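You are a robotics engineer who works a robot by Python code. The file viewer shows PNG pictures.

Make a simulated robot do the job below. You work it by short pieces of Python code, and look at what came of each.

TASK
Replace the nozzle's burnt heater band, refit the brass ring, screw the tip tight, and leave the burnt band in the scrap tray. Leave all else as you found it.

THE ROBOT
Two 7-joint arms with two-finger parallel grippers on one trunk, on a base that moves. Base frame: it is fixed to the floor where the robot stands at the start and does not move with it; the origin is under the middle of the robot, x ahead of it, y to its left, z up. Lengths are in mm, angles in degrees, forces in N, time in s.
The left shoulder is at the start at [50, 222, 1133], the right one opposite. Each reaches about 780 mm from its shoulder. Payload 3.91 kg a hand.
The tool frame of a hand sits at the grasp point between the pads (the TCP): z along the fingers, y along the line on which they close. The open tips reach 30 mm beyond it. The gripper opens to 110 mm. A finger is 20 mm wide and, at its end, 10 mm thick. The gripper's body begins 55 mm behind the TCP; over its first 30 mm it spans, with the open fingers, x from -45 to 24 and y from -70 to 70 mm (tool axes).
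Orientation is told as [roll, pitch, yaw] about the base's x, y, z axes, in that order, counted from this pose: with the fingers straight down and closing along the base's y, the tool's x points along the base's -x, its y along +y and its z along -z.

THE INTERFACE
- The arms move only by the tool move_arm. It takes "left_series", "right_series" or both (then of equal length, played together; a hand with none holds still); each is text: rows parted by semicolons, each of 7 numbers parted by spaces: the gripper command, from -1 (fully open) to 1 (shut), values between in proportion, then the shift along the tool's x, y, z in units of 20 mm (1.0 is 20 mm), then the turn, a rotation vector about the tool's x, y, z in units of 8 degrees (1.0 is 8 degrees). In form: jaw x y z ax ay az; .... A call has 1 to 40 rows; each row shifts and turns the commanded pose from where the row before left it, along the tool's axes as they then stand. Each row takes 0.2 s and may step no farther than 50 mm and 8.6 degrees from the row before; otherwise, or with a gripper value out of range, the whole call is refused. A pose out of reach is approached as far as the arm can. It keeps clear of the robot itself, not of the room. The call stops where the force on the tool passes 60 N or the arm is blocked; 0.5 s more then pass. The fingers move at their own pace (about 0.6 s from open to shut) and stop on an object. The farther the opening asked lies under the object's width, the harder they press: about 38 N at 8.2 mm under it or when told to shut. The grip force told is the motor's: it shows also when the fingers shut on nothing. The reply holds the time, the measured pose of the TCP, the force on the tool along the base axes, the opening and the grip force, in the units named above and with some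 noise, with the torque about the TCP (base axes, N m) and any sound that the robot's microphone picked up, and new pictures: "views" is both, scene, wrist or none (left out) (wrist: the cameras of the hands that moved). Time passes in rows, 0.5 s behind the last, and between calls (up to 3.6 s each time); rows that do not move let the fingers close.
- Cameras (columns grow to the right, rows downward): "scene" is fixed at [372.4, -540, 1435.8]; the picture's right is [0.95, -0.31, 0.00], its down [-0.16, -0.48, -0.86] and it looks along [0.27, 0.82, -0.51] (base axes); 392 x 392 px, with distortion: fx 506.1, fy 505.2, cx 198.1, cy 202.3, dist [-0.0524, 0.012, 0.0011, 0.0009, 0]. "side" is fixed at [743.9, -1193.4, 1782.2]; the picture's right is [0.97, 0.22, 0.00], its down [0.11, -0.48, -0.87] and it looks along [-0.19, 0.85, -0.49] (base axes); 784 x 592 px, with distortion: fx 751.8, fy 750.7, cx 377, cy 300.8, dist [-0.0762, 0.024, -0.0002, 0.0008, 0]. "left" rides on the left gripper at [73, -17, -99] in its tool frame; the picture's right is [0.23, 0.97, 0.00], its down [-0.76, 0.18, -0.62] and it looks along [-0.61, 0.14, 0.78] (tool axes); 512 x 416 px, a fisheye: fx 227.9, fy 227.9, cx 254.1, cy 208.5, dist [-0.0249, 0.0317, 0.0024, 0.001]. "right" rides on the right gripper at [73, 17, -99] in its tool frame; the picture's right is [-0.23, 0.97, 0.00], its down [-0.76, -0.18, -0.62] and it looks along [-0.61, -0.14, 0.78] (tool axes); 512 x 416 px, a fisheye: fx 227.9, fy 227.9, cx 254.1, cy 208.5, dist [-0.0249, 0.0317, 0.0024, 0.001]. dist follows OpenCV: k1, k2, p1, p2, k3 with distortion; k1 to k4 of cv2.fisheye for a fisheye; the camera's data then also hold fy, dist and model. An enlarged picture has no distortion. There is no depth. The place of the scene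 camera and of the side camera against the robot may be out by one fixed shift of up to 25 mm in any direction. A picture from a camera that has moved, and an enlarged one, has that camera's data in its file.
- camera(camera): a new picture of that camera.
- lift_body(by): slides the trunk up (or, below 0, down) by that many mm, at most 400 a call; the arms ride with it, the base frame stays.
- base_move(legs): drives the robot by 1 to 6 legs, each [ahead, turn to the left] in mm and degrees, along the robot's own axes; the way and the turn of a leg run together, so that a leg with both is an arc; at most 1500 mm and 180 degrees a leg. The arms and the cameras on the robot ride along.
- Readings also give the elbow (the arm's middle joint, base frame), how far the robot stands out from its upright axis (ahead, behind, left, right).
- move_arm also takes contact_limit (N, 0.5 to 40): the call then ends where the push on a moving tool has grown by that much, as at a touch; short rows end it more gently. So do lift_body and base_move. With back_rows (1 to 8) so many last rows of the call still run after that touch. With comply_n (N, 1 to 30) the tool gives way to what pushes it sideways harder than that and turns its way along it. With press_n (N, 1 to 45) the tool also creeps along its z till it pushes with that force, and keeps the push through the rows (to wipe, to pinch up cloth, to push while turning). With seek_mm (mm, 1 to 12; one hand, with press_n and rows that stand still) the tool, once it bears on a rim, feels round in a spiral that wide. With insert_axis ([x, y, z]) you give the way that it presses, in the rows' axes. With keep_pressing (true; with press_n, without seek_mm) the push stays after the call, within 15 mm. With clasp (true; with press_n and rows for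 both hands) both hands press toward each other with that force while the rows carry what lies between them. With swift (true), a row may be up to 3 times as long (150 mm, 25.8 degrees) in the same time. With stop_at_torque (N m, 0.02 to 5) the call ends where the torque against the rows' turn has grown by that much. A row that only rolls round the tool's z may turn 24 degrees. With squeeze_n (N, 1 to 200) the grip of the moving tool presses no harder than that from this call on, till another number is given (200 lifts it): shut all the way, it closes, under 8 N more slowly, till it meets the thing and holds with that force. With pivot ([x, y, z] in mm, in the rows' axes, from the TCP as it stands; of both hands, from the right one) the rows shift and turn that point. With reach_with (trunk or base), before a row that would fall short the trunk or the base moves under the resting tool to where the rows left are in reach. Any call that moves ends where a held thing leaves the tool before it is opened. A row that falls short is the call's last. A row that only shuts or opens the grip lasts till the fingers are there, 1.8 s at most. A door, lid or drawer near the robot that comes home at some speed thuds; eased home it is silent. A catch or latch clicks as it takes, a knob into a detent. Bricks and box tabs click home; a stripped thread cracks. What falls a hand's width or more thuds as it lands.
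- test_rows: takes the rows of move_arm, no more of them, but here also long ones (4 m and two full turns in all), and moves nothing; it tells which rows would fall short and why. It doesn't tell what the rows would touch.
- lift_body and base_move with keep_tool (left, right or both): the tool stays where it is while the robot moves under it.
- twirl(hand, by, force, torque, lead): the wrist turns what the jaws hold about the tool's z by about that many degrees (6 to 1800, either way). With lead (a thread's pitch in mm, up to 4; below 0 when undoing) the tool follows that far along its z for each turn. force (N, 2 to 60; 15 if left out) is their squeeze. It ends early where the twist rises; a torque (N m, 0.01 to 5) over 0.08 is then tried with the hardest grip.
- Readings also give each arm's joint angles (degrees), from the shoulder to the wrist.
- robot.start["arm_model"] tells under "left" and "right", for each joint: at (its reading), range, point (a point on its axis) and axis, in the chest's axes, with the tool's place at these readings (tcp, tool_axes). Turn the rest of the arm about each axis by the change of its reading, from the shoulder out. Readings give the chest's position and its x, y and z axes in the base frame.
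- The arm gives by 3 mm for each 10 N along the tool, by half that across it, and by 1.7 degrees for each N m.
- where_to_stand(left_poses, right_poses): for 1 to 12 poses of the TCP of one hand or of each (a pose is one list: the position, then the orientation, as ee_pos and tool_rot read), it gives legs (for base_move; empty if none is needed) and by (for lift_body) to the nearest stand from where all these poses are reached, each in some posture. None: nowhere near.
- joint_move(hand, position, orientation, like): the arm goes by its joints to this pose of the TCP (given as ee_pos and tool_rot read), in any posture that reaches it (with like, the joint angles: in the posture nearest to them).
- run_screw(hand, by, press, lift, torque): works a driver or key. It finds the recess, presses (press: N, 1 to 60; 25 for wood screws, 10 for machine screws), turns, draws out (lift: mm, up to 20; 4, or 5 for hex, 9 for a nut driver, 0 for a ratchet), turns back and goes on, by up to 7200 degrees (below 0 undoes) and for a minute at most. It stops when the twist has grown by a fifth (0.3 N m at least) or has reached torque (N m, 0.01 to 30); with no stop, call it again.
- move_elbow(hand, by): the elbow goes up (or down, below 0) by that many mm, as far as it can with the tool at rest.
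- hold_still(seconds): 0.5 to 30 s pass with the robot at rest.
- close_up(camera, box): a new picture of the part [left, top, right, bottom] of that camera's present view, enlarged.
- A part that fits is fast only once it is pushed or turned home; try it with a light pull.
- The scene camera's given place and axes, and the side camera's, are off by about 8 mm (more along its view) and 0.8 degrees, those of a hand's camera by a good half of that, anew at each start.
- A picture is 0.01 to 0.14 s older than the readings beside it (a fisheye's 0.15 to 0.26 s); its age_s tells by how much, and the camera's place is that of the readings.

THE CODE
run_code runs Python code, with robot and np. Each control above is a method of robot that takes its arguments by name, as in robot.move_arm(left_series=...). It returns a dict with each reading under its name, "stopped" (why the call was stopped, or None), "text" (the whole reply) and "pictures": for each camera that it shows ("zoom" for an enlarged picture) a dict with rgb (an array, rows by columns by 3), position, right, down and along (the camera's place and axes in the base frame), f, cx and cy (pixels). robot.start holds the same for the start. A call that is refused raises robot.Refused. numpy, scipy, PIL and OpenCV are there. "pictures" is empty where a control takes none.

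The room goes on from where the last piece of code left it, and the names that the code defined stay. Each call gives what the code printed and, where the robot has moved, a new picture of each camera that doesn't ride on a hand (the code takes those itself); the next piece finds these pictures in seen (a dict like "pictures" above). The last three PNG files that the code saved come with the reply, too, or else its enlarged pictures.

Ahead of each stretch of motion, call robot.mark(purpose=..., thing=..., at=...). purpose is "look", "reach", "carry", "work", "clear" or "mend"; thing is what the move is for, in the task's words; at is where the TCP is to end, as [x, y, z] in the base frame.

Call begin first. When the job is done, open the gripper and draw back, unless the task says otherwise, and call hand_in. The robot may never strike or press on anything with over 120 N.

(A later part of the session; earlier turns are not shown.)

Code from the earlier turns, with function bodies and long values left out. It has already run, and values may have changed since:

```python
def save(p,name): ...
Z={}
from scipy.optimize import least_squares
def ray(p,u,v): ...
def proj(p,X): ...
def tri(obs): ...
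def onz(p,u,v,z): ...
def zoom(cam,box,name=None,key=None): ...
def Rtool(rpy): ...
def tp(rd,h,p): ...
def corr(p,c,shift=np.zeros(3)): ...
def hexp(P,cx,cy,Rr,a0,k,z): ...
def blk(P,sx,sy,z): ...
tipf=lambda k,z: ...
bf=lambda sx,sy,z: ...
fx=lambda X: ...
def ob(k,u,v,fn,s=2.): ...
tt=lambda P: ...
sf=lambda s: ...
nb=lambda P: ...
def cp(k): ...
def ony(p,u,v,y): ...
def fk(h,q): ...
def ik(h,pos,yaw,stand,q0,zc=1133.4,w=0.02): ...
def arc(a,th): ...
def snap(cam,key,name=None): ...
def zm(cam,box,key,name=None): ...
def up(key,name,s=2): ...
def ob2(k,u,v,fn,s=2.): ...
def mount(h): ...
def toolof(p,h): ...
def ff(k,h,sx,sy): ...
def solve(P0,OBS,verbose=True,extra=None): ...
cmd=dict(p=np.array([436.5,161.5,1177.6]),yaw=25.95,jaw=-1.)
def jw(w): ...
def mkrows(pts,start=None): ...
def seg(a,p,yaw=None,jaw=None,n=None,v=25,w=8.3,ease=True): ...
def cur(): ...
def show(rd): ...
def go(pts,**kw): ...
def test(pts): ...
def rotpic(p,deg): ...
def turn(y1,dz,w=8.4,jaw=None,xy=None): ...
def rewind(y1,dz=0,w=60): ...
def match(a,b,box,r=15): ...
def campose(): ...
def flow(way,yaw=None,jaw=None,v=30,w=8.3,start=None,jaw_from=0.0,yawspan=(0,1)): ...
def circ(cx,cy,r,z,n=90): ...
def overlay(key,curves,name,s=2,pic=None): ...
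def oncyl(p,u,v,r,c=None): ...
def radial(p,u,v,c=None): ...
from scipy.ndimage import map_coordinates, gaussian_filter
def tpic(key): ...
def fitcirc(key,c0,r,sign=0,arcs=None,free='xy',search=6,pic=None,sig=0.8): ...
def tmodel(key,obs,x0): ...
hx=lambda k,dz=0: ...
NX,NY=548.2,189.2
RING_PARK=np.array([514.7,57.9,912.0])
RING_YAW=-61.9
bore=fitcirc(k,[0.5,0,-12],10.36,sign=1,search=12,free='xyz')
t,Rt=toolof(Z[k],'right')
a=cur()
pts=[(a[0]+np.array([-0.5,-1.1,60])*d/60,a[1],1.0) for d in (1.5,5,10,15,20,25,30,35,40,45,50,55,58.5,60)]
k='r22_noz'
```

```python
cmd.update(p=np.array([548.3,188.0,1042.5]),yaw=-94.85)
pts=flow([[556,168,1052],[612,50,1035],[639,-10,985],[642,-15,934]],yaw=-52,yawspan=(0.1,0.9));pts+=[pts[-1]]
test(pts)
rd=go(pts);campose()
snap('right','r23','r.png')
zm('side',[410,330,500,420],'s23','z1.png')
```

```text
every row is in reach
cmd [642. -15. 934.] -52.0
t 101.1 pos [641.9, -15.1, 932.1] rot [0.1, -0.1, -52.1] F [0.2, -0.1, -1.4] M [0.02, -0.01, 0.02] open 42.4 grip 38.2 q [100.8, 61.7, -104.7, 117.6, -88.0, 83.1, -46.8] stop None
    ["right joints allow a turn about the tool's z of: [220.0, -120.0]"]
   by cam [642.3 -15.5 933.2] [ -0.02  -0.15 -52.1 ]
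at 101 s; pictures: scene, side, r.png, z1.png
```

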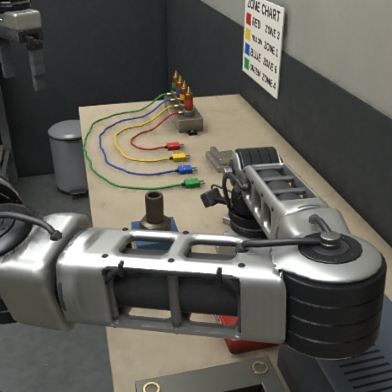

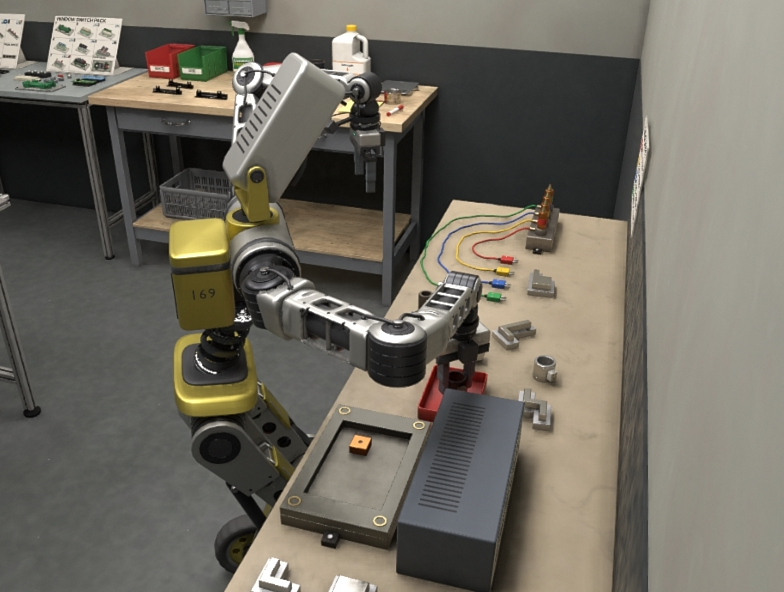

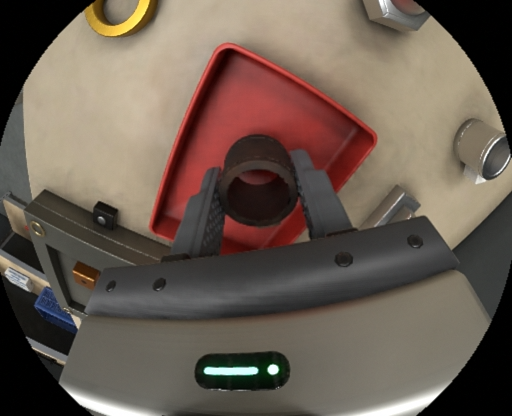

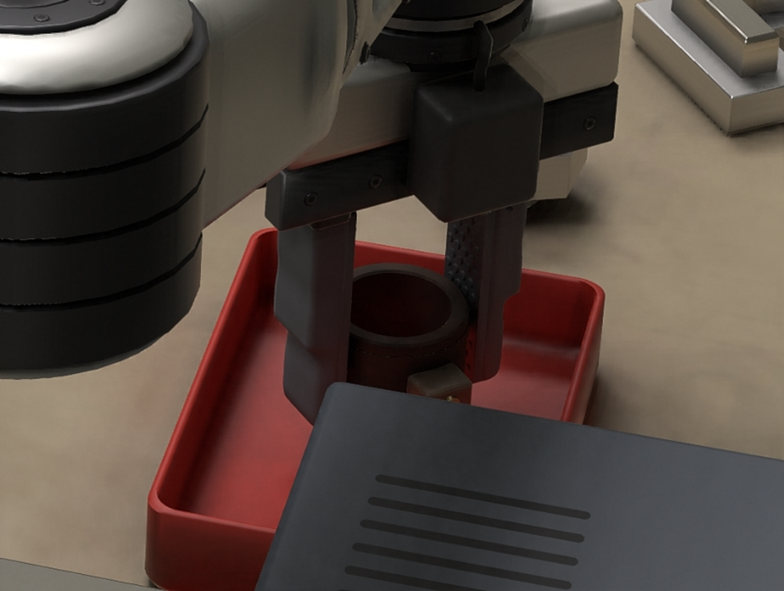

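```python
print(rd['right_elbow'])
cmd.update(p=np.array([642.1,-15.3,932.8]),yaw=-52.1)
pts=[(np.array([642.1,-15.3,z]),-52.1,1.0) for z in (930.5,928,926.5,925,924,923,922,921,920,919,918,917)]
rd=go(pts,contact_limit=2.5);t,e=campose()
```

```text
[577.1, -292.9, 1156.7]
cmd [642.1 -15.3 917. ] -52.1
t 103.1 pos [642.4, -14.9, 923.8] rot [0.0, -0.1, -52.1] F [0.0, 0.2, -0.4] M [-0.01, 0.04, 0.0] open 42.4 grip 38.0 q [99.7, 61.6, -105.1, 117.5, -89.0, 82.0, -46.7] stop stopped in row 7 (right hand): the force on the tool changed by as much as was asked; the commanded pose now lies on the row's line, as far along as the tool got
    ["right joints allow a turn about the tool's z of: [220.0, -120.0]", "stopped in row 7 (right hand): the force on the tool changed by as much as was asked; the commanded pose now lies on the row's line, as far along as the tool got"]
   by cam [642.5 -14.7 924.2] [ -0.08  -0.08 -52.15]
at 103 s; pictures: scene, side
```

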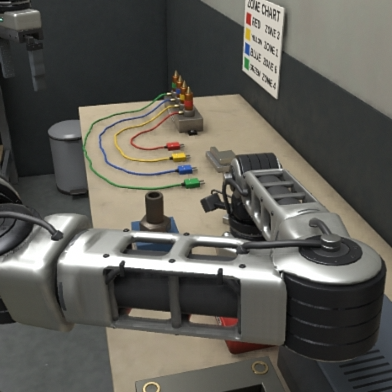

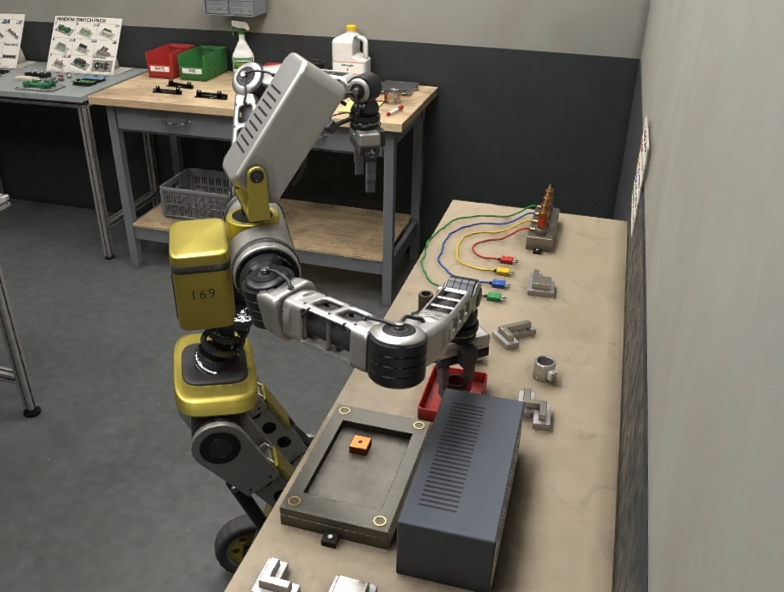

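```python
cmd.update(p=np.array([642.4,-14.8,924.0]),yaw=-52.1)
robot.mark(purpose="clear",thing="burnt heater band",at=[642,-15,975])
rd=go([(cur()[0],-52.1,jw(57))])
robot.mark(purpose="reach",thing="new heater band",at=[809,97.5,920.5])
pts=flow([[643,-14,968],[680,12,998],[775,74,995],[809,97.5,968]],yaw=-49.5,jaw=jw(70),jaw_from=0.45);pts+=[pts[-1]]
test(pts)
rd=go(pts);campose()
k='r24';zm('right',[187,85,327,225],k)
top=fitcirc(k,[0.7,0,48],21.3,search=12,free='xy',arcs=[(100,260)]);print('top',top)
overlay(k,[circ(*top[0][:2],21.3,top[0][2]),circ(*top[0][:2],16.3,top[0][2]),circ(*top[0][:2],21.3,top[0][2]+40)],'z1.png',pic=tpic(k))
t,Rt=toolof(Z[k],'right');print(t+Rt@top[0][:3])
```

```text
cmd [642.4 -14.8 924. ] -52.1
t 103.6 pos [642.4, -14.9, 923.8] rot [0.0, 0.0, -52.1] F [-0.4, -0.3, 0.3] M [0.02, 0.05, 0.01] open 57.0 grip 0.1 q [99.7, 61.6, -105.1, 117.5, -89.0, 82.0, -46.8] stop None
    ["right joints allow a turn about the tool's z of: [220.0, -120.0]"]
every row is in reach
cmd [809.   97.5 968. ] -49.5
t 106.4 pos [808.5, 96.4, 969.8] rot [-0.2, -0.1, -49.3] F [-0.7, -1.0, 0.1] M [-0.02, -0.01, -0.02] open 70.4 grip 0.1 q [96.6, 27.2, -98.8, 55.7, -82.0, 88.8, -76.8] stop None
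    ["right joints allow a turn about the tool's z of: [250.0, -90.0]"]
   by cam [809.3  97.8 968.9] [ -0.18  -0.12 -49.31]
top (array([ 4.64,  1.21, 48.  , 21.3 ]), 0.72)
[807.13882429 101.93185646 920.88217242]
at 106 s; pictures: scene, side, z1.png
```

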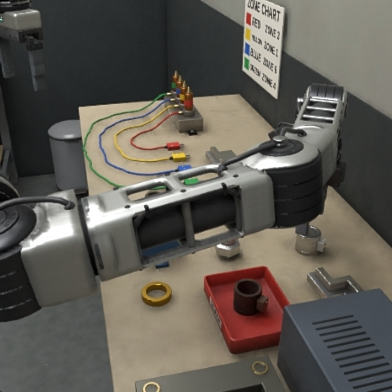

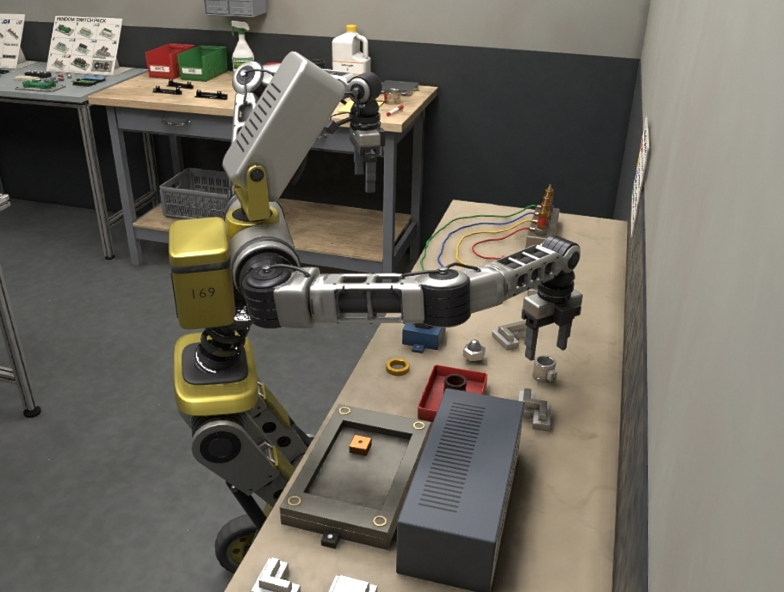

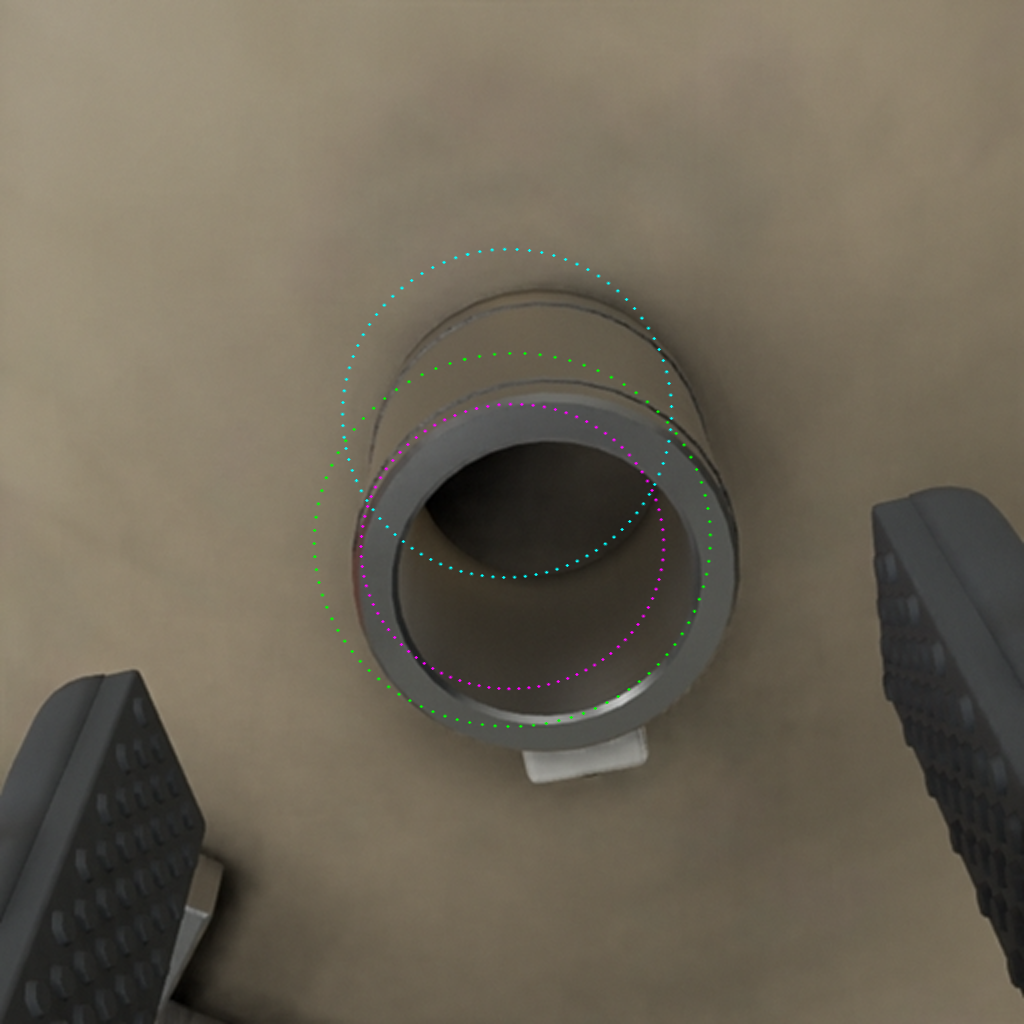

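```python
def pts2circ(key,uv,x0,free='xyz',s=2):
    p=tpic(key);v=np.array(x0,float);idx=['xyzr'.index(c) for c in free]
    def res(x):
        w=v.copy();w[idx]=x;out=[]
        for u,vv in uv:
            o,d=ray(p,(u+.5)/s-.5,(vv+.5)/s-.5);X=o+d*(w[2]-o[2])/d[2];out.append(np.hypot(*(X[:2]-w[:2]))-w[3])
        return out
    o=least_squares(res,v[idx]);v[idx]=o.x;return v.round(2),np.abs(o.fun).max().round(2)
old_in=pts2circ('r22_noz',[(332,570),(520,412),(705,560),(520,718),(380,672),(660,665)],[1,0,0.7,17],'xyr');print('old inner',old_in)
old_out=fitcirc('r22_noz',old_in[0][:3],21.0,search=6,free='xyr',arcs=[(115,150),(215,245)]);print('old outer',old_out)
new_in=pts2circ('r24',[(393,585),(545,441),(702,580),(550,723)],[0,4,49,old_in[0][3]],'xyz');print('new inner',new_in)
f=fitcirc('r24',new_in[0][:3],new_in[0][3],sign=1,search=3,free='xyz',arcs=[(-110,110)]);print(f)
f2=fitcirc('r24',[f[0][0],f[0][1],49],f[0][3],sign=1,search=3,free='xyr',arcs=[(-110,110)]);print(f2)
top=f2
overlay('r24',[circ(*top[0][:2],21.3,top[0][2]+1),circ(*top[0][:2],top[0][3],top[0][2]),circ(*top[0][:2],21.3,top[0][2]+39)],'z1.png',pic=tpic('r24'))
t,Rt=toolof(Z['r24'],'right');print(t+Rt@top[0][:3])
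p=tpic('r24')
for u,v in [(530,783),(649,764)]:
    o,d=ray(p,u/2,v/2);print(o+d*(60-o[2])/d[2])
```

```text
old inner (array([ 0.35, -0.01,  0.7 , 17.35]), np.float64(0.12))
old outer (array([ 0.79,  0.05,  0.7 , 21.34]), 0.18)
new inner (array([-2.6 ,  3.78, 52.64, 17.35]), np.float64(0.12))
(array([-2.55,  3.64, 52.09, 17.35]), 0.53)
(array([-1.06,  3.83, 49.  , 16.99]), 0.55)
[812.84038282  99.31401016 919.8860509 ]
[-32.22995224  -4.44435758  60.        ]
[-32.97137114  11.14681482  60.        ]
at 106 s; pictures: z1.png
```

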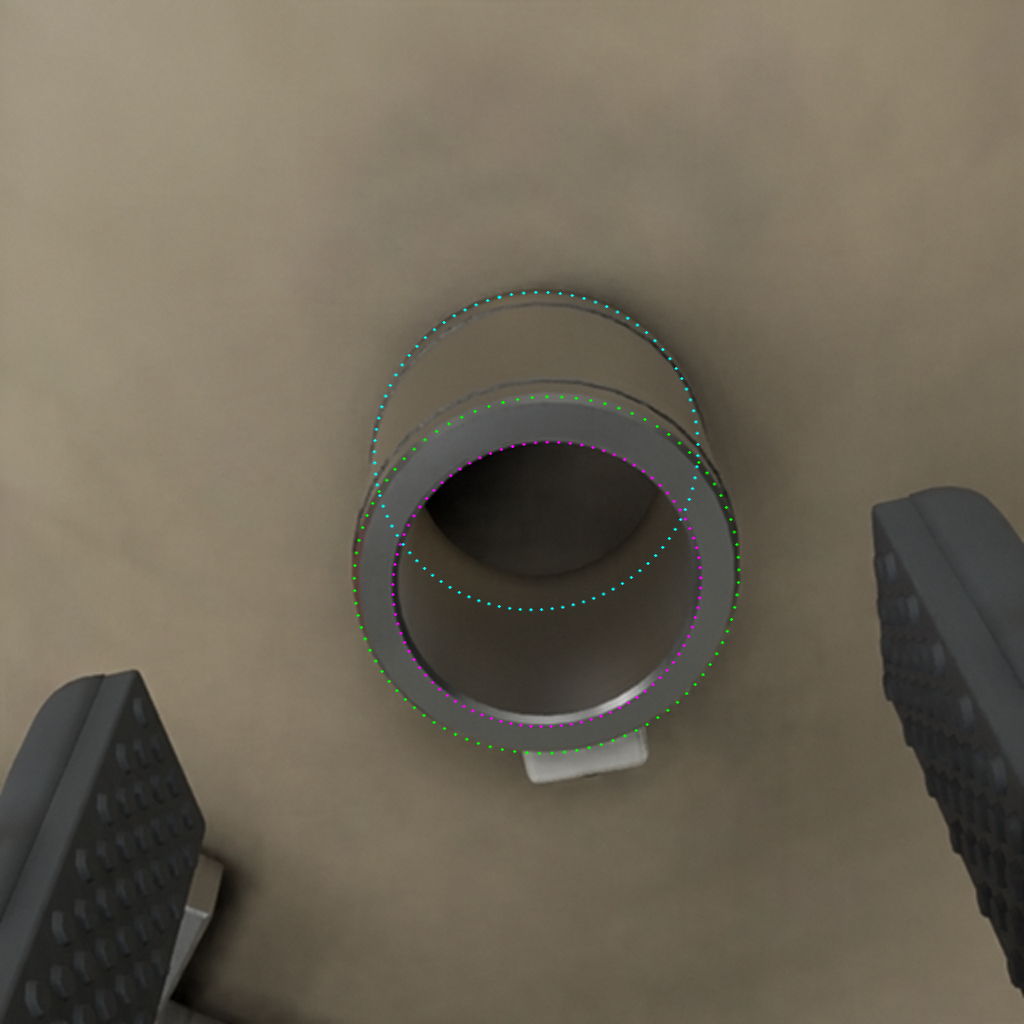

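```python
cmd.update(p=np.array([809.1,97.4,969.1]),yaw=-49.3)
g=cur()[0]+Rtool([0,0,-49.3])@np.array([-1.7,3.8,48.6]);print(g)
pts=flow([[g[0],g[1],950],g],yaw=-48.5,jaw=jw(62),v=15);pts+=[pts[-1]]
rd=go(pts);campose()
k='r25';zm('right',[177,110,337,270],k)
f=fitcirc(k,[0.5,0,0.7],17.1,sign=1,search=12,free='xy',arcs=[(-100,100)]);print(f)
overlay(k,[circ(*f[0][:2],17.1,f[0][2]),circ(*f[0][:2],21.3,f[0][2]+39)],'z1.png',pic=tpic(k))
if np.hypot(f[0][0]-.5,f[0][1])<1.8:
    rd=go([(g,-48.5,1.0)]);campose()
    k='r26';zm('right',[177,110,337,270],k);up(k,'z2.png')
```

```text
[813.08947776  98.58914556 920.5       ]
cmd [813.1  98.6 920.5] -48.5
t 107.8 pos [811.2, 98.8, 920.0] rot [0.2, 0.2, -48.8] F [-0.3, -0.4, -0.7] M [0.0, 0.0, -0.02] open 62.5 grip 0.1 q [91.6, 26.6, -99.4, 54.3, -83.6, 83.5, -78.2] stop None
    ["right joints allow a turn about the tool's z of: [250.0, -90.0]"]
   by cam [810.6  98.4 920. ] [  0.06   0.16 -48.8 ]
(array([ 0.93, -1.8 ,  0.7 , 17.1 ]), 0.54)
at 108 s; pictures: scene, side, z1.png
```

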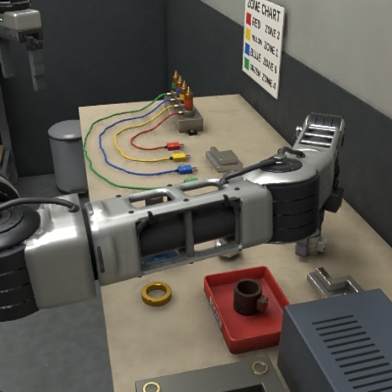

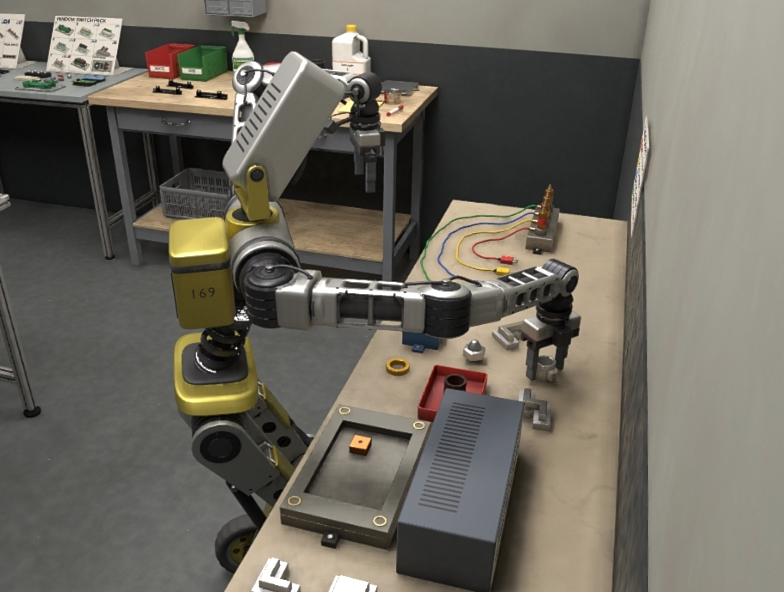

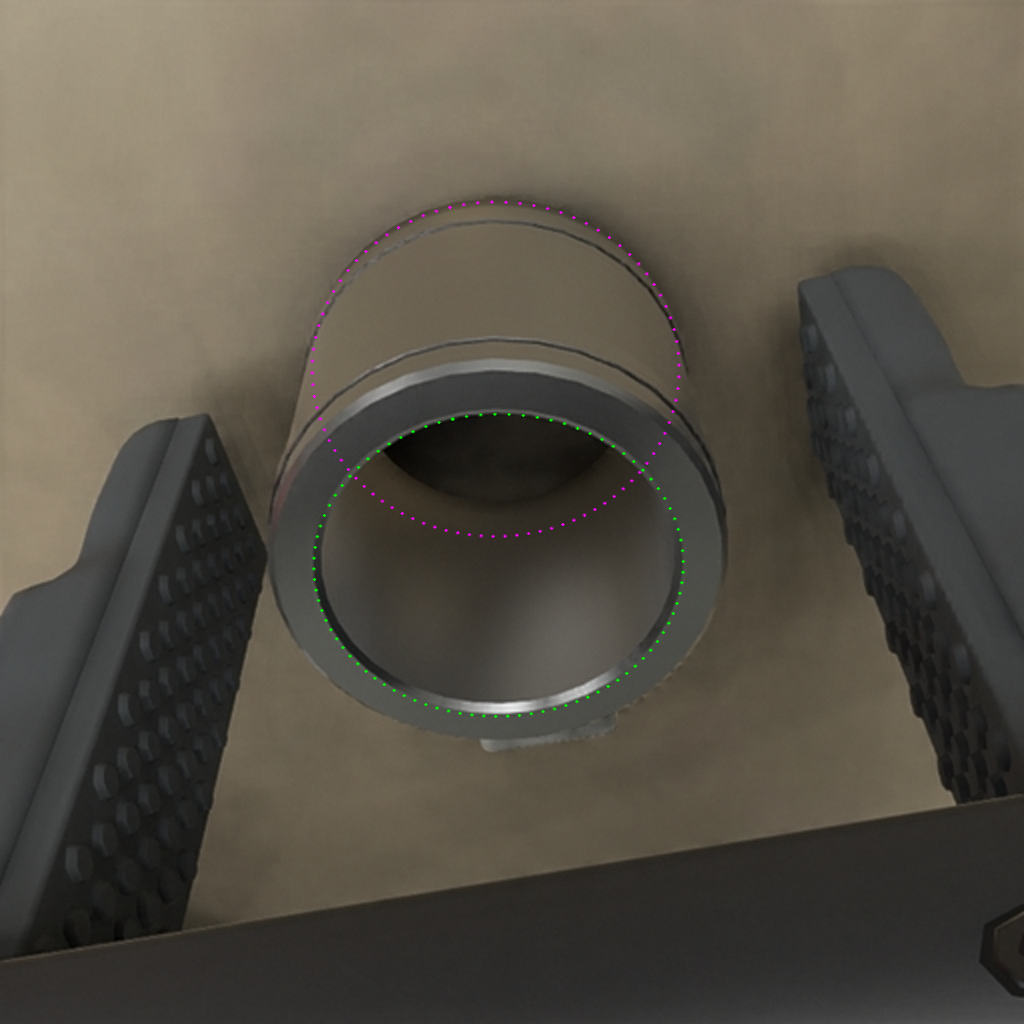

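```python
g2=cur()[0]+Rtool([0,0,-48.5])@np.array([0.3,-1.8,0])
rd=go([(g2,-48.5,jw(52)),(g2,-48.5,1.0)]);campose()
k='r26';zm('right',[177,110,337,270],k)
f=fitcirc(k,[0.5,0,0.7],17.1,sign=1,search=8,free='xy',arcs=[(-100,100)]);print(f)
overlay(k,[circ(*f[0][:2],17.1,f[0][2]),circ(*f[0][:2],21.3,f[0][2]+39)],'z1.png',pic=tpic(k))
overlay('r22_noz',[circ(*f[0][:2],17.1,f[0][2]),circ(*f[0][:2],21.3,f[0][2]+39)],'z2.png',pic=tpic(k))
```

```text
cmd [811.5  97.6 920.5] -48.5
t 108.8 pos [811.8, 97.6, 919.1] rot [0.2, 0.2, -48.8] F [-0.1, 1.3, 0.1] M [0.02, 0.01, -0.01] open 42.5 grip 37.6 q [91.6, 27.1, -99.5, 55.1, -83.7, 83.4, -77.8] stop None
    ["right joints allow a turn about the tool's z of: [250.0, -90.0]"]
   by cam [810.3  97.9 919.7] [  0.08   0.17 -48.7 ]
(array([-0.87, -0.26,  0.7 , 17.1 ]), 0.68)
at 109 s; pictures: scene, side, z1.png, z2.png
```

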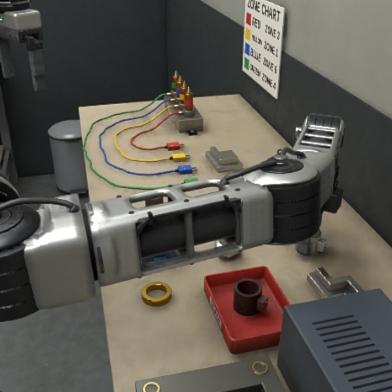

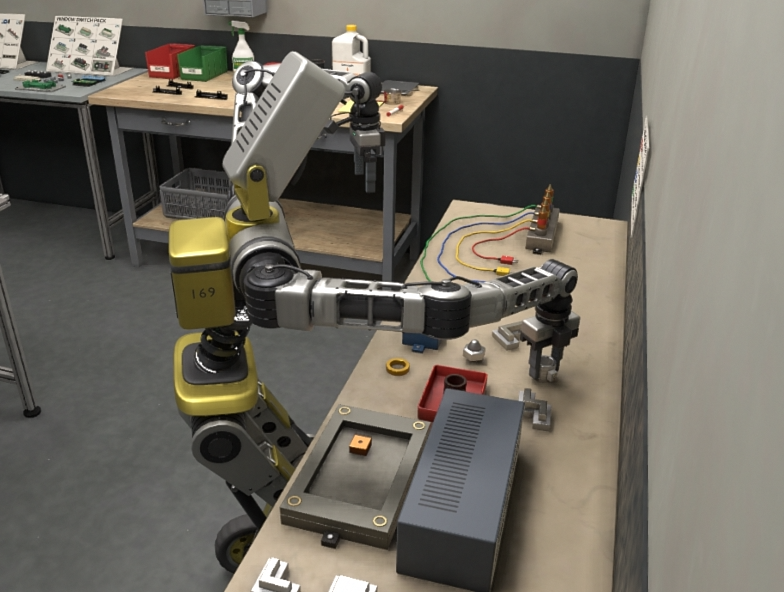

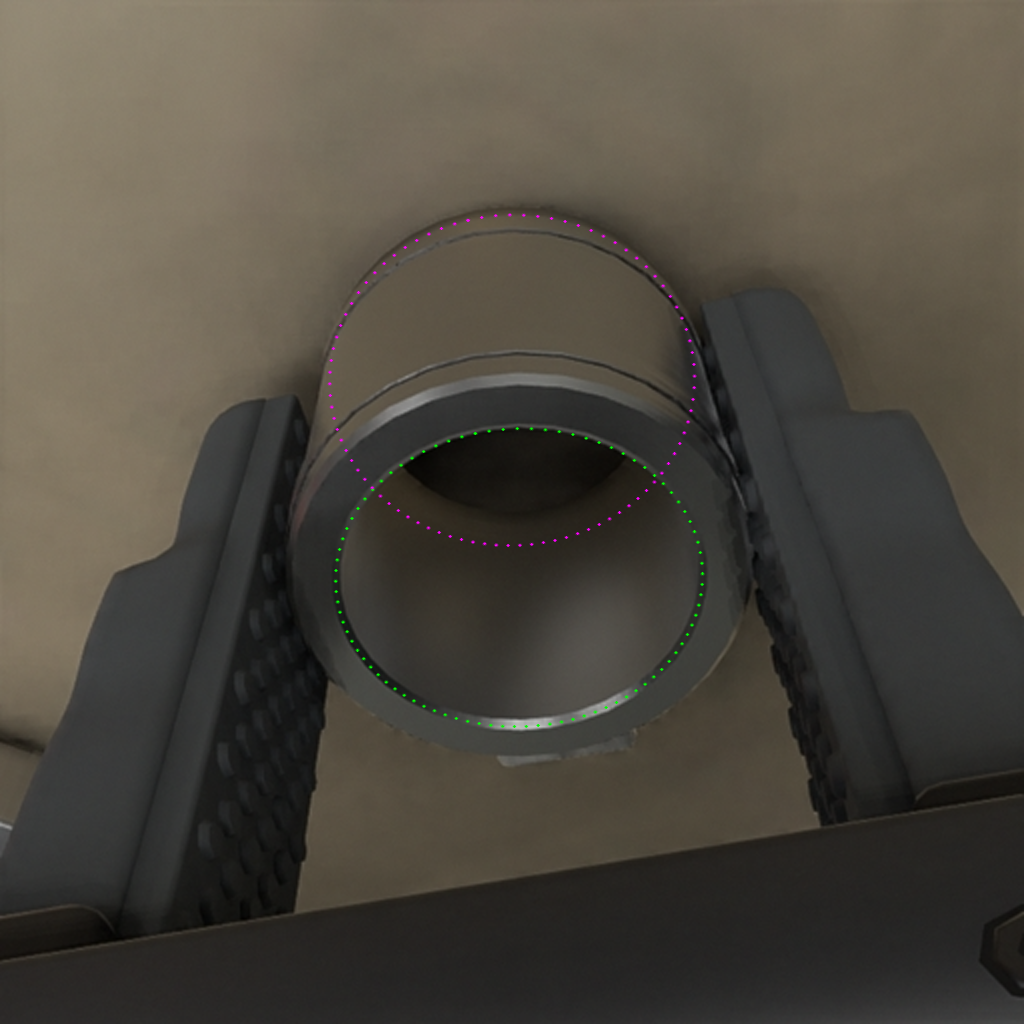

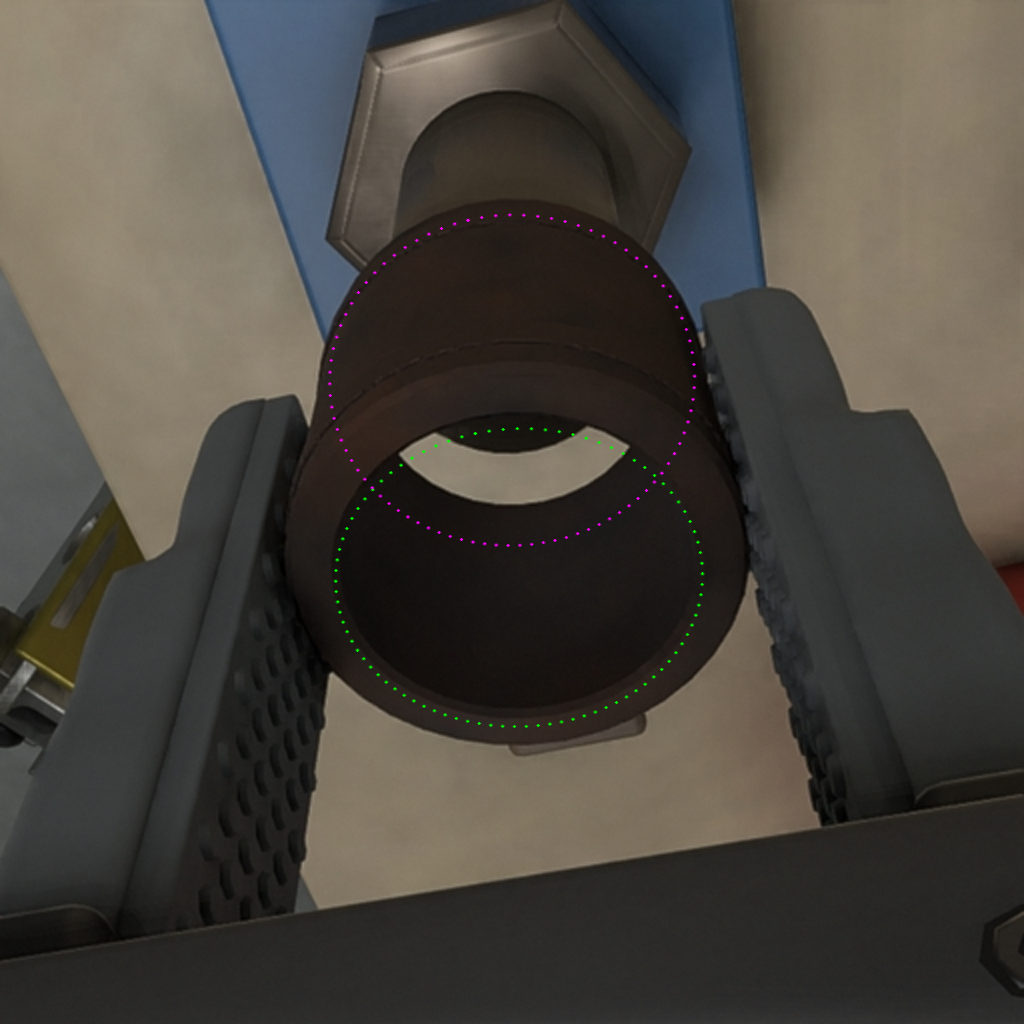

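```python
cmd.update(p=np.array([810.9,97.8,919.6]),yaw=-48.7)
robot.mark(purpose="carry",thing="new heater band",at=[548.4,189.4,981])
pts=flow([[806,99,960],[745,120,1035],[610,168,1066],[553,187.5,1060],[548.4,189.4,1042.5]],yaw=-93.5,yawspan=(0.1,0.85));pts+=[pts[-1]]
test(pts)
rd=go(pts);campose()
k='r27';zm('right',[177,110,337,270],k);up(k,'z1.png')
zm('left',[52,95,122,165],'l27','z2.png')
```

```text
every row is in reach
cmd [ 548.4  189.4 1042.5] -93.5
t 112.4 pos [548.7, 188.8, 1042.2] rot [0.1, 0.2, -93.4] F [0.3, 0.8, -0.8] M [-0.01, 0.0, 0.0] open 42.5 grip 37.9 q [112.0, 20.4, -96.2, 100.8, -69.6, 87.7, 18.2] stop None
    ["right joints allow a turn about the tool's z of: [190.0, -190.0]"]
   by cam [ 547.7  188.5 1042.8] [  0.06   0.22 -93.42]
at 112 s; pictures: scene, side, z1.png, z2.png
```

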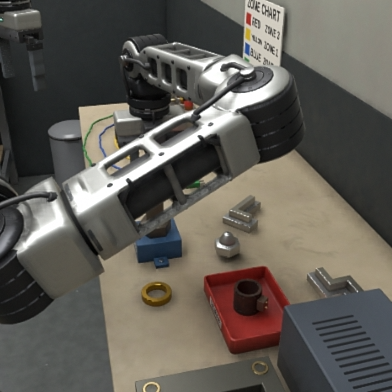

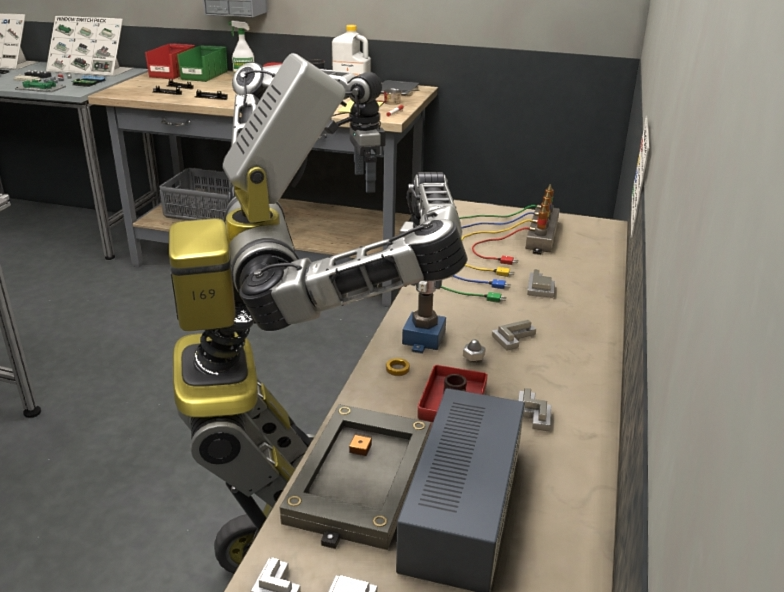

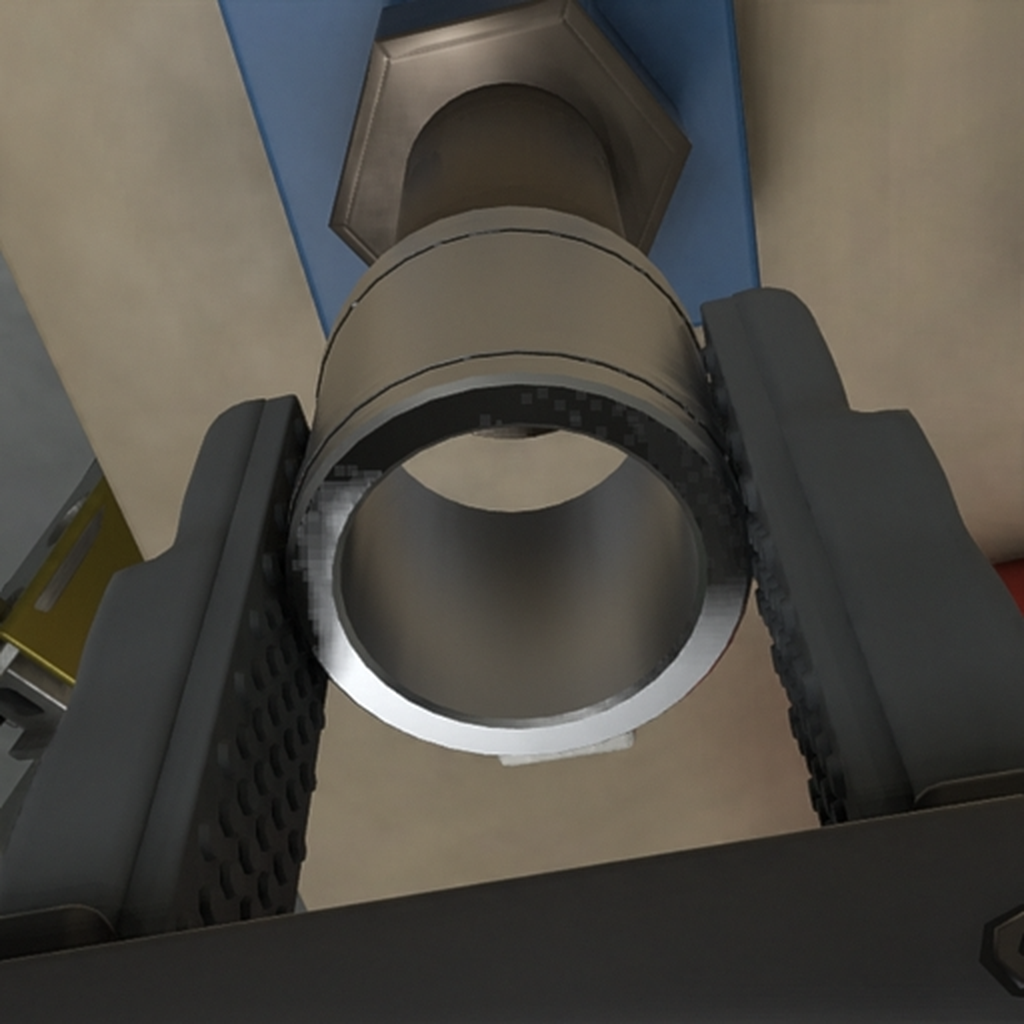

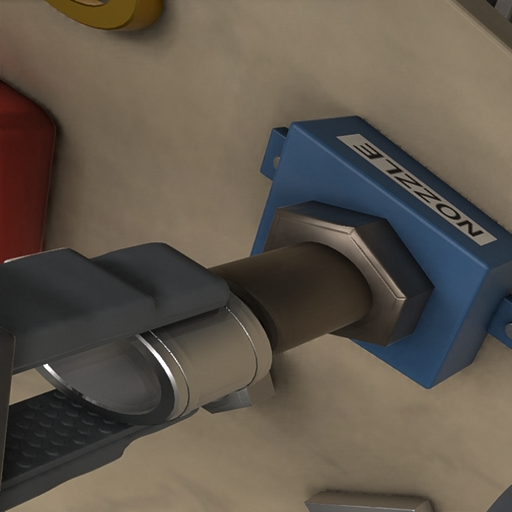

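```python
def lowhex(key,cs,base,topfar):
    p=tpic(key)
    def res(x):
        r=[]
        for (u,v),k in cs: r+=list(proj(p,[x[0]+x[4]*np.cos(np.radians(x[3]+60*k)),x[1]+x[4]*np.sin(np.radians(x[3]+60*k)),x[2]])[0]-[(u-.5)/2,(v-.5)/2])
        r.append((x[4]-29.5)*0.01)
        return r
    o=least_squares(lambda x:res(np.r_[x,RH]),[0,0,100,30]);return o.x.round(2),np.abs(o.fun).max().round(1)
for key in ['r22_noz','r27']:
    print(key)
    zt=1042.4-993.8 if key=='r22_noz' else 1042.5-993.8
    b=fitcirc(key,[0.5 if key=='r22_noz' else 1.5,0,zt+52],15.6,search=8,free='xy',arcs=[(-70,70)]);print(' base',b)
    tf=fitcirc(key,[0.5 if key=='r22_noz' else 2.2,0,zt],14.66,sign=1,search=6,free='xy',arcs=[(160,185)] if key=='r27' else [(140,200)]);print(' top far',tf)
    bi=fitcirc(key,[0.5 if key=='r22_noz' else -.5,0,40],16.3,sign=-1,search=6,free='xy',arcs=[(125,210)]);print(' band bottom inner',bi)
    bo=fitcirc(key,[0.5 if key=='r22_noz' else -.5,0,40],21.3,search=6,free='xy',arcs=[(-60,40)]);print(' band bottom outer',bo)
    overlay(key,[circ(v[0][0],v[0][1],v[0][3],v[0][2]) for v in (b,tf,bi,bo)],'z1.png' if key=='r27' else 'z2.png',pic=tpic(key))
    p=tpic(key)
    for uv in ([(367,51),(326,239),(691,149)] if key=='r22_noz' else [(375,40),(329,227),(692,147)]):
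        o,d=ray(p,(uv[0]-.5)/2,(uv[1]-.5)/2);print('  hex',(o+d*(zt+53-o[2])/d[2]).round(2))
```

```text
r22_noz
 base (array([  0.98,  -0.01, 100.6 ,  15.6 ]), 0.29)
 top far (array([ 0.73, -0.18, 48.6 , 14.66]), 0.26)
 band bottom inner (array([ 0.05,  0.16, 40.  , 16.3 ]), 0.05)
 band bottom outer (array([ 0.71, -0.05, 40.  , 21.3 ]), 0.22)
  hex [ 25.6  -14.52 101.6 ]
  hex [  0.53 -28.78 101.6 ]
  hex [  1.    28.94 101.6 ]
r27
 base (array([  1.81,   0.6 , 100.7 ,  15.6 ]), 0.23)
 top far (array([ 2.61,  1.49, 48.7 , 14.66]), 0.28)
 band bottom inner (array([-0.99, -0.26, 40.  , 16.3 ]), 0.08)
 band bottom outer (array([-0.05, -0.18, 40.  , 21.3 ]), 0.24)
  hex [ 26.73 -12.99 101.7 ]
  hex [  2.22 -27.76 101.7 ]
  hex [  1.23  29.14 101.7 ]
at 112 s; pictures: z2.png, z1.png
```

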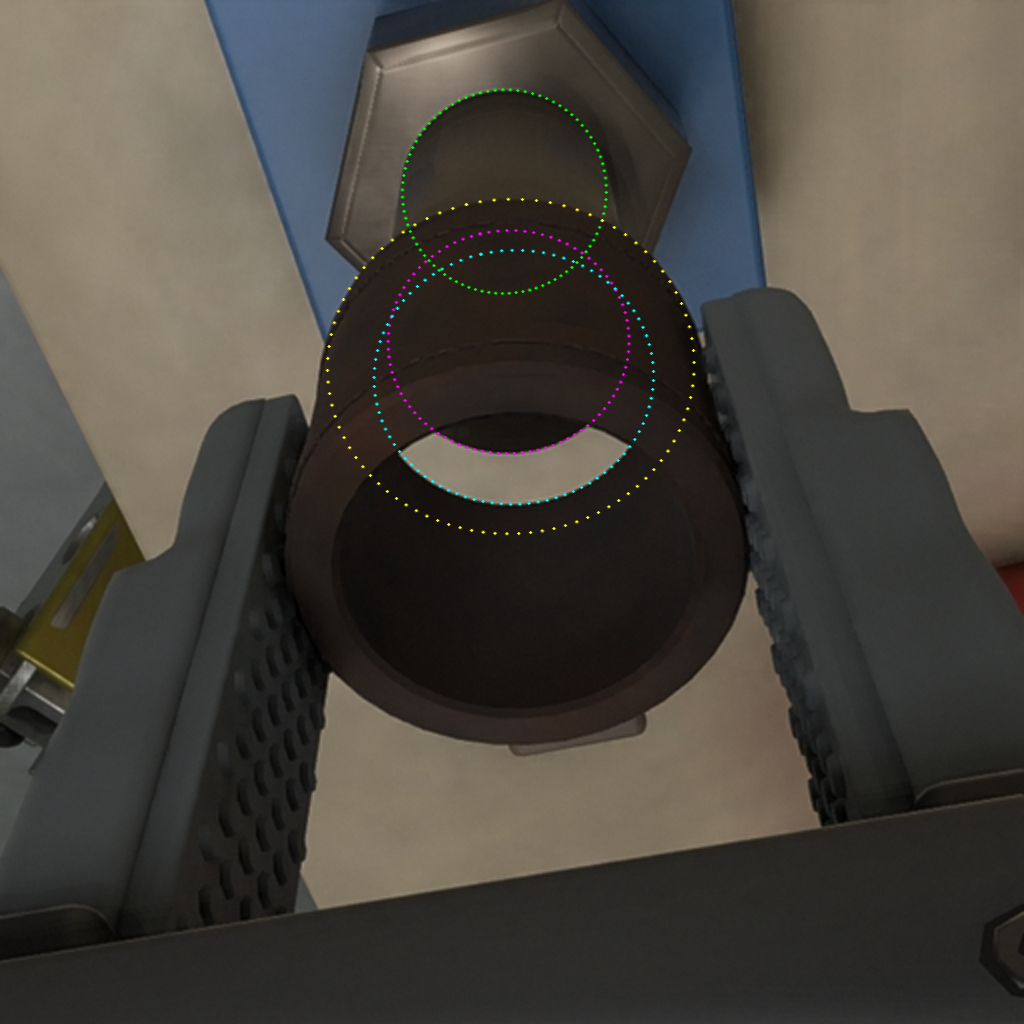

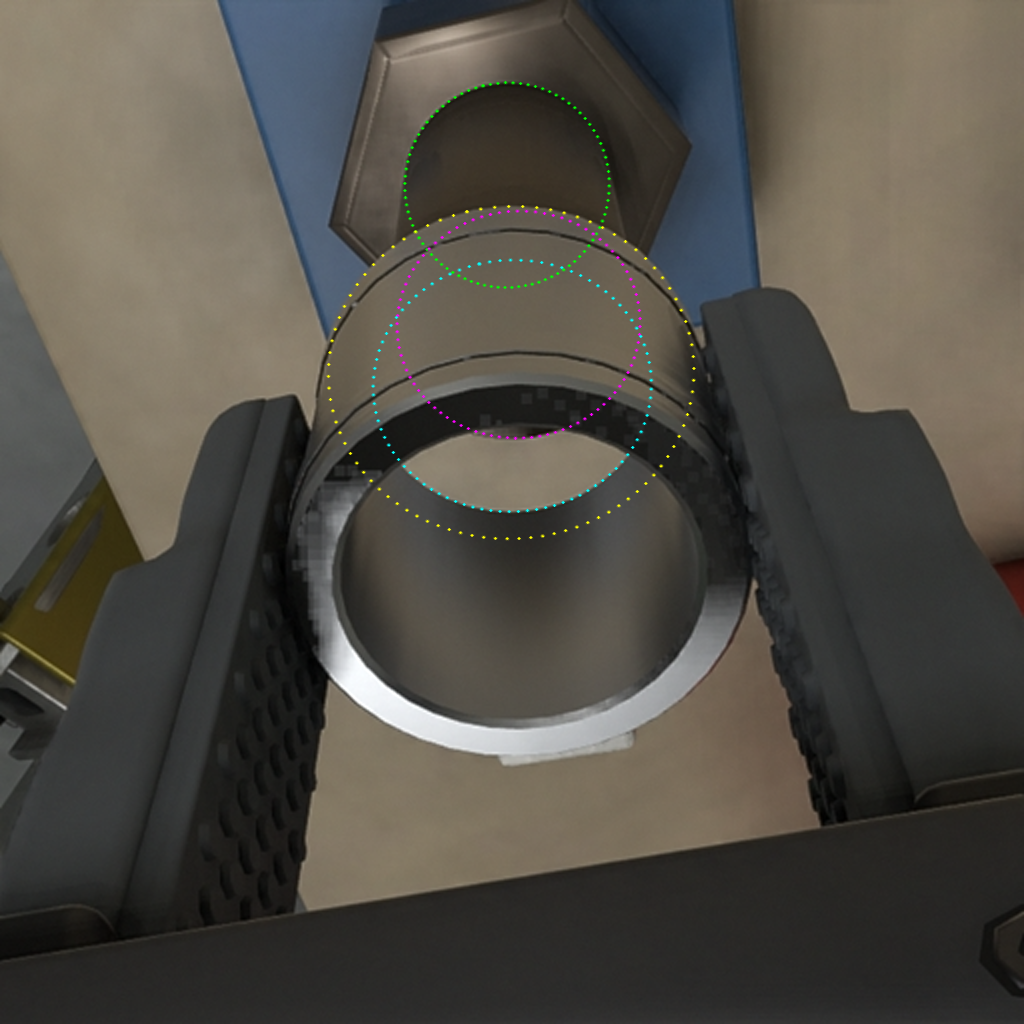

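```python
def silh(key,c,r,z0,z1,side,search=1.5,pic=None,sign=0):
    "offset (mm, radial) of an upright cylinder's outline from the axis c; side=+1/-1"
    p=pic or cp(key);o=np.array(p['position']);I=Z[key]['rgb'].astype(float)
    I=np.stack([gaussian_filter(I[...,i],0.8) for i in range(3)],-1)
    d=np.array(c)-o[:2];D=np.linalg.norm(d);d/=D;n=np.array([-d[1],d[0]])*side
    s=np.arange(r-search,r+search,0.03);prof=0
    for z in np.linspace(z0,z1,15):
        q=proj(p,np.c_[np.array(c)+np.outer(s,n),np.full(len(s),z)])
        pr=np.stack([map_coordinates(I[...,i],[q[:,1],q[:,0]],order=1,mode='nearest') for i in range(3)],-1)
        g=np.gradient(pr,axis=0);prof=prof+(np.linalg.norm(g,axis=1) if sign==0 else sign*g.mean(1))
    e=s[np.argmax(prof)];return round(e*D/np.hypot(D,e),2),n.round(2)
c=[548.0,189.0]
for key in ['l22','l27']:
    print(key,'barrel',silh(key,c,15.6,960,980,1,2.5),'band',silh(key,c,21.3,1010,1035,1,3))
zm('side',[405,275,447,317],'s27','z1.png')
print('side barrel',silh('s27',c,15.6,965,985,1,2.5),silh('s27',c,15.6,965,985,-1,2.5),'band',silh('s27',c,21.3,1006,1011,1,2.5),silh('s27',c,21.3,1006,1011,-1,2.5))
zm('left',[62,112,106,156],'l27b','z2.png')
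print('l27b barrel',silh('l27b',c,15.6,960,980,1,2.5),'band',silh('l27b',c,21.3,1010,1035,1,3))
print('finger l22->l27',match('l22','l27',[150,238,240,300]),match('l22','l27',[330,120,500,260]))
print(np.diff(proj(cp('l27'),[[520,189,1013],[520,189,1014]]),axis=0),np.diff(proj(cp('l27'),[[520,189,1013],[521,189,1013]]),axis=0),np.diff(proj(cp('l27'),[[520,189,1013],[520,190,1013]]),axis=0))
```

```text
l22 barrel (np.float64(14.76), array([0.57, 0.82])) band (np.float64(19.82), array([0.57, 0.82]))
l27 barrel (np.float64(14.76), array([0.57, 0.82])) band (np.float64(19.7), array([0.57, 0.82]))
side barrel (np.float64(16.61), array([-0.99, -0.14])) (np.float64(15.26), array([0.99, 0.14])) band (np.float64(23.18), array([-0.99, -0.14])) (np.float64(21.47), array([0.99, 0.14]))
l27b barrel (np.float64(14.91), array([0.57, 0.82])) band (np.float64(19.88), array([0.57, 0.82]))
finger l22->l27 (-5.25, 1.5, 0.992) (0.0, 0.0, 0.998)
[[-2.59912109  0.72804234]] [[-0.33952823  2.47768595]] [[3.5938346  2.05603224]]
at 112 s; pictures: z1.png, z2.png
```

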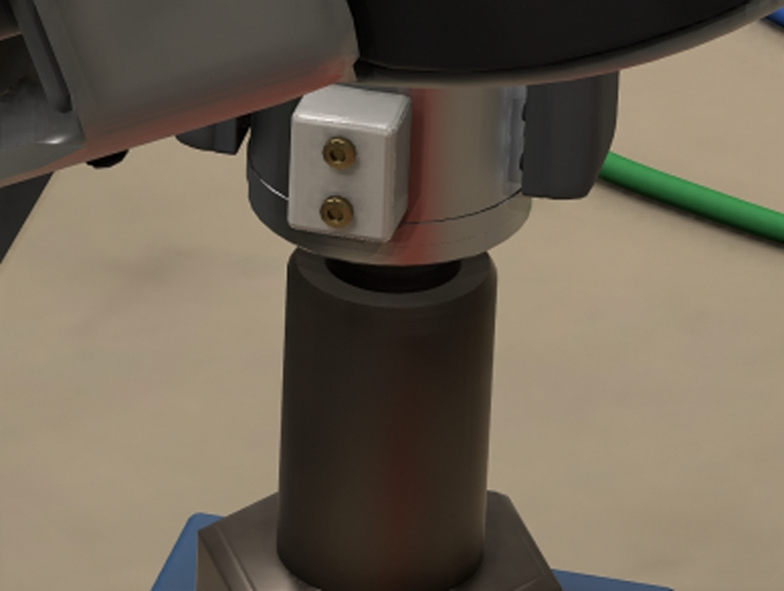

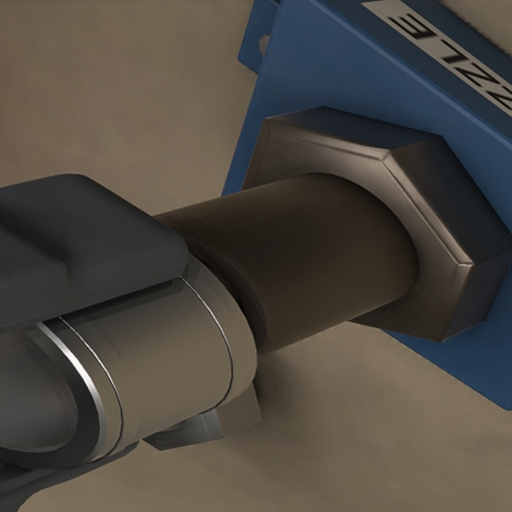

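```python
a=cur();p0=a[0].copy()
offs=[(0.5,0.25,2.5),(0.8,0.4,6),(0.8,0.4,8.5),(0.8,0.4,10.5),(0.8,0.4,12.5),(0.8,0.4,15)]+[(0.8,0.4+0.5*(d-15)/45,d) for d in (19,24,29,34,39,44,49,54,57.5,60,61.5,62.5,63.5,64.5,65.5,66.5)]
pts=[(p0+[x,y,-d],a[1],1.0) for x,y,d in offs]
rd=go(pts,contact_limit=7);campose()
k='r28';zm('right',[177,110,337,270],k);up(k,'z1.png')
zm('side',[400,280,452,332],'s28','z2.png')
zm('left',[52,95,122,165],'l28','z3.png')
```

```text
cmd [549.2 190.4 976. ] -93.5
t 117.3 pos [548.5, 188.9, 980.6] rot [0.1, 0.2, -93.4] F [-0.1, -0.6, 0.1] M [-0.06, -0.01, 0.04] open 42.5 grip 38.7 q [106.8, 20.0, -101.4, 103.3, -75.9, 81.1, 19.9] stop stopped in row 22 (right hand): the force on the tool changed by as much as was asked; the commanded pose now lies on the row's line, as far along as the tool got
    ["right joints allow a turn about the tool's z of: [180.0, -190.0]", "stopped in row 22 (right hand): the force on the tool changed by as much as was asked; the commanded pose now lies on the row's line, as far along as the tool got"]
   by cam [548.5 189.8 981.8] [  0.11   0.12 -93.45]
at 117 s; pictures: scene, side, z1.png, z2.png, z3.png
```

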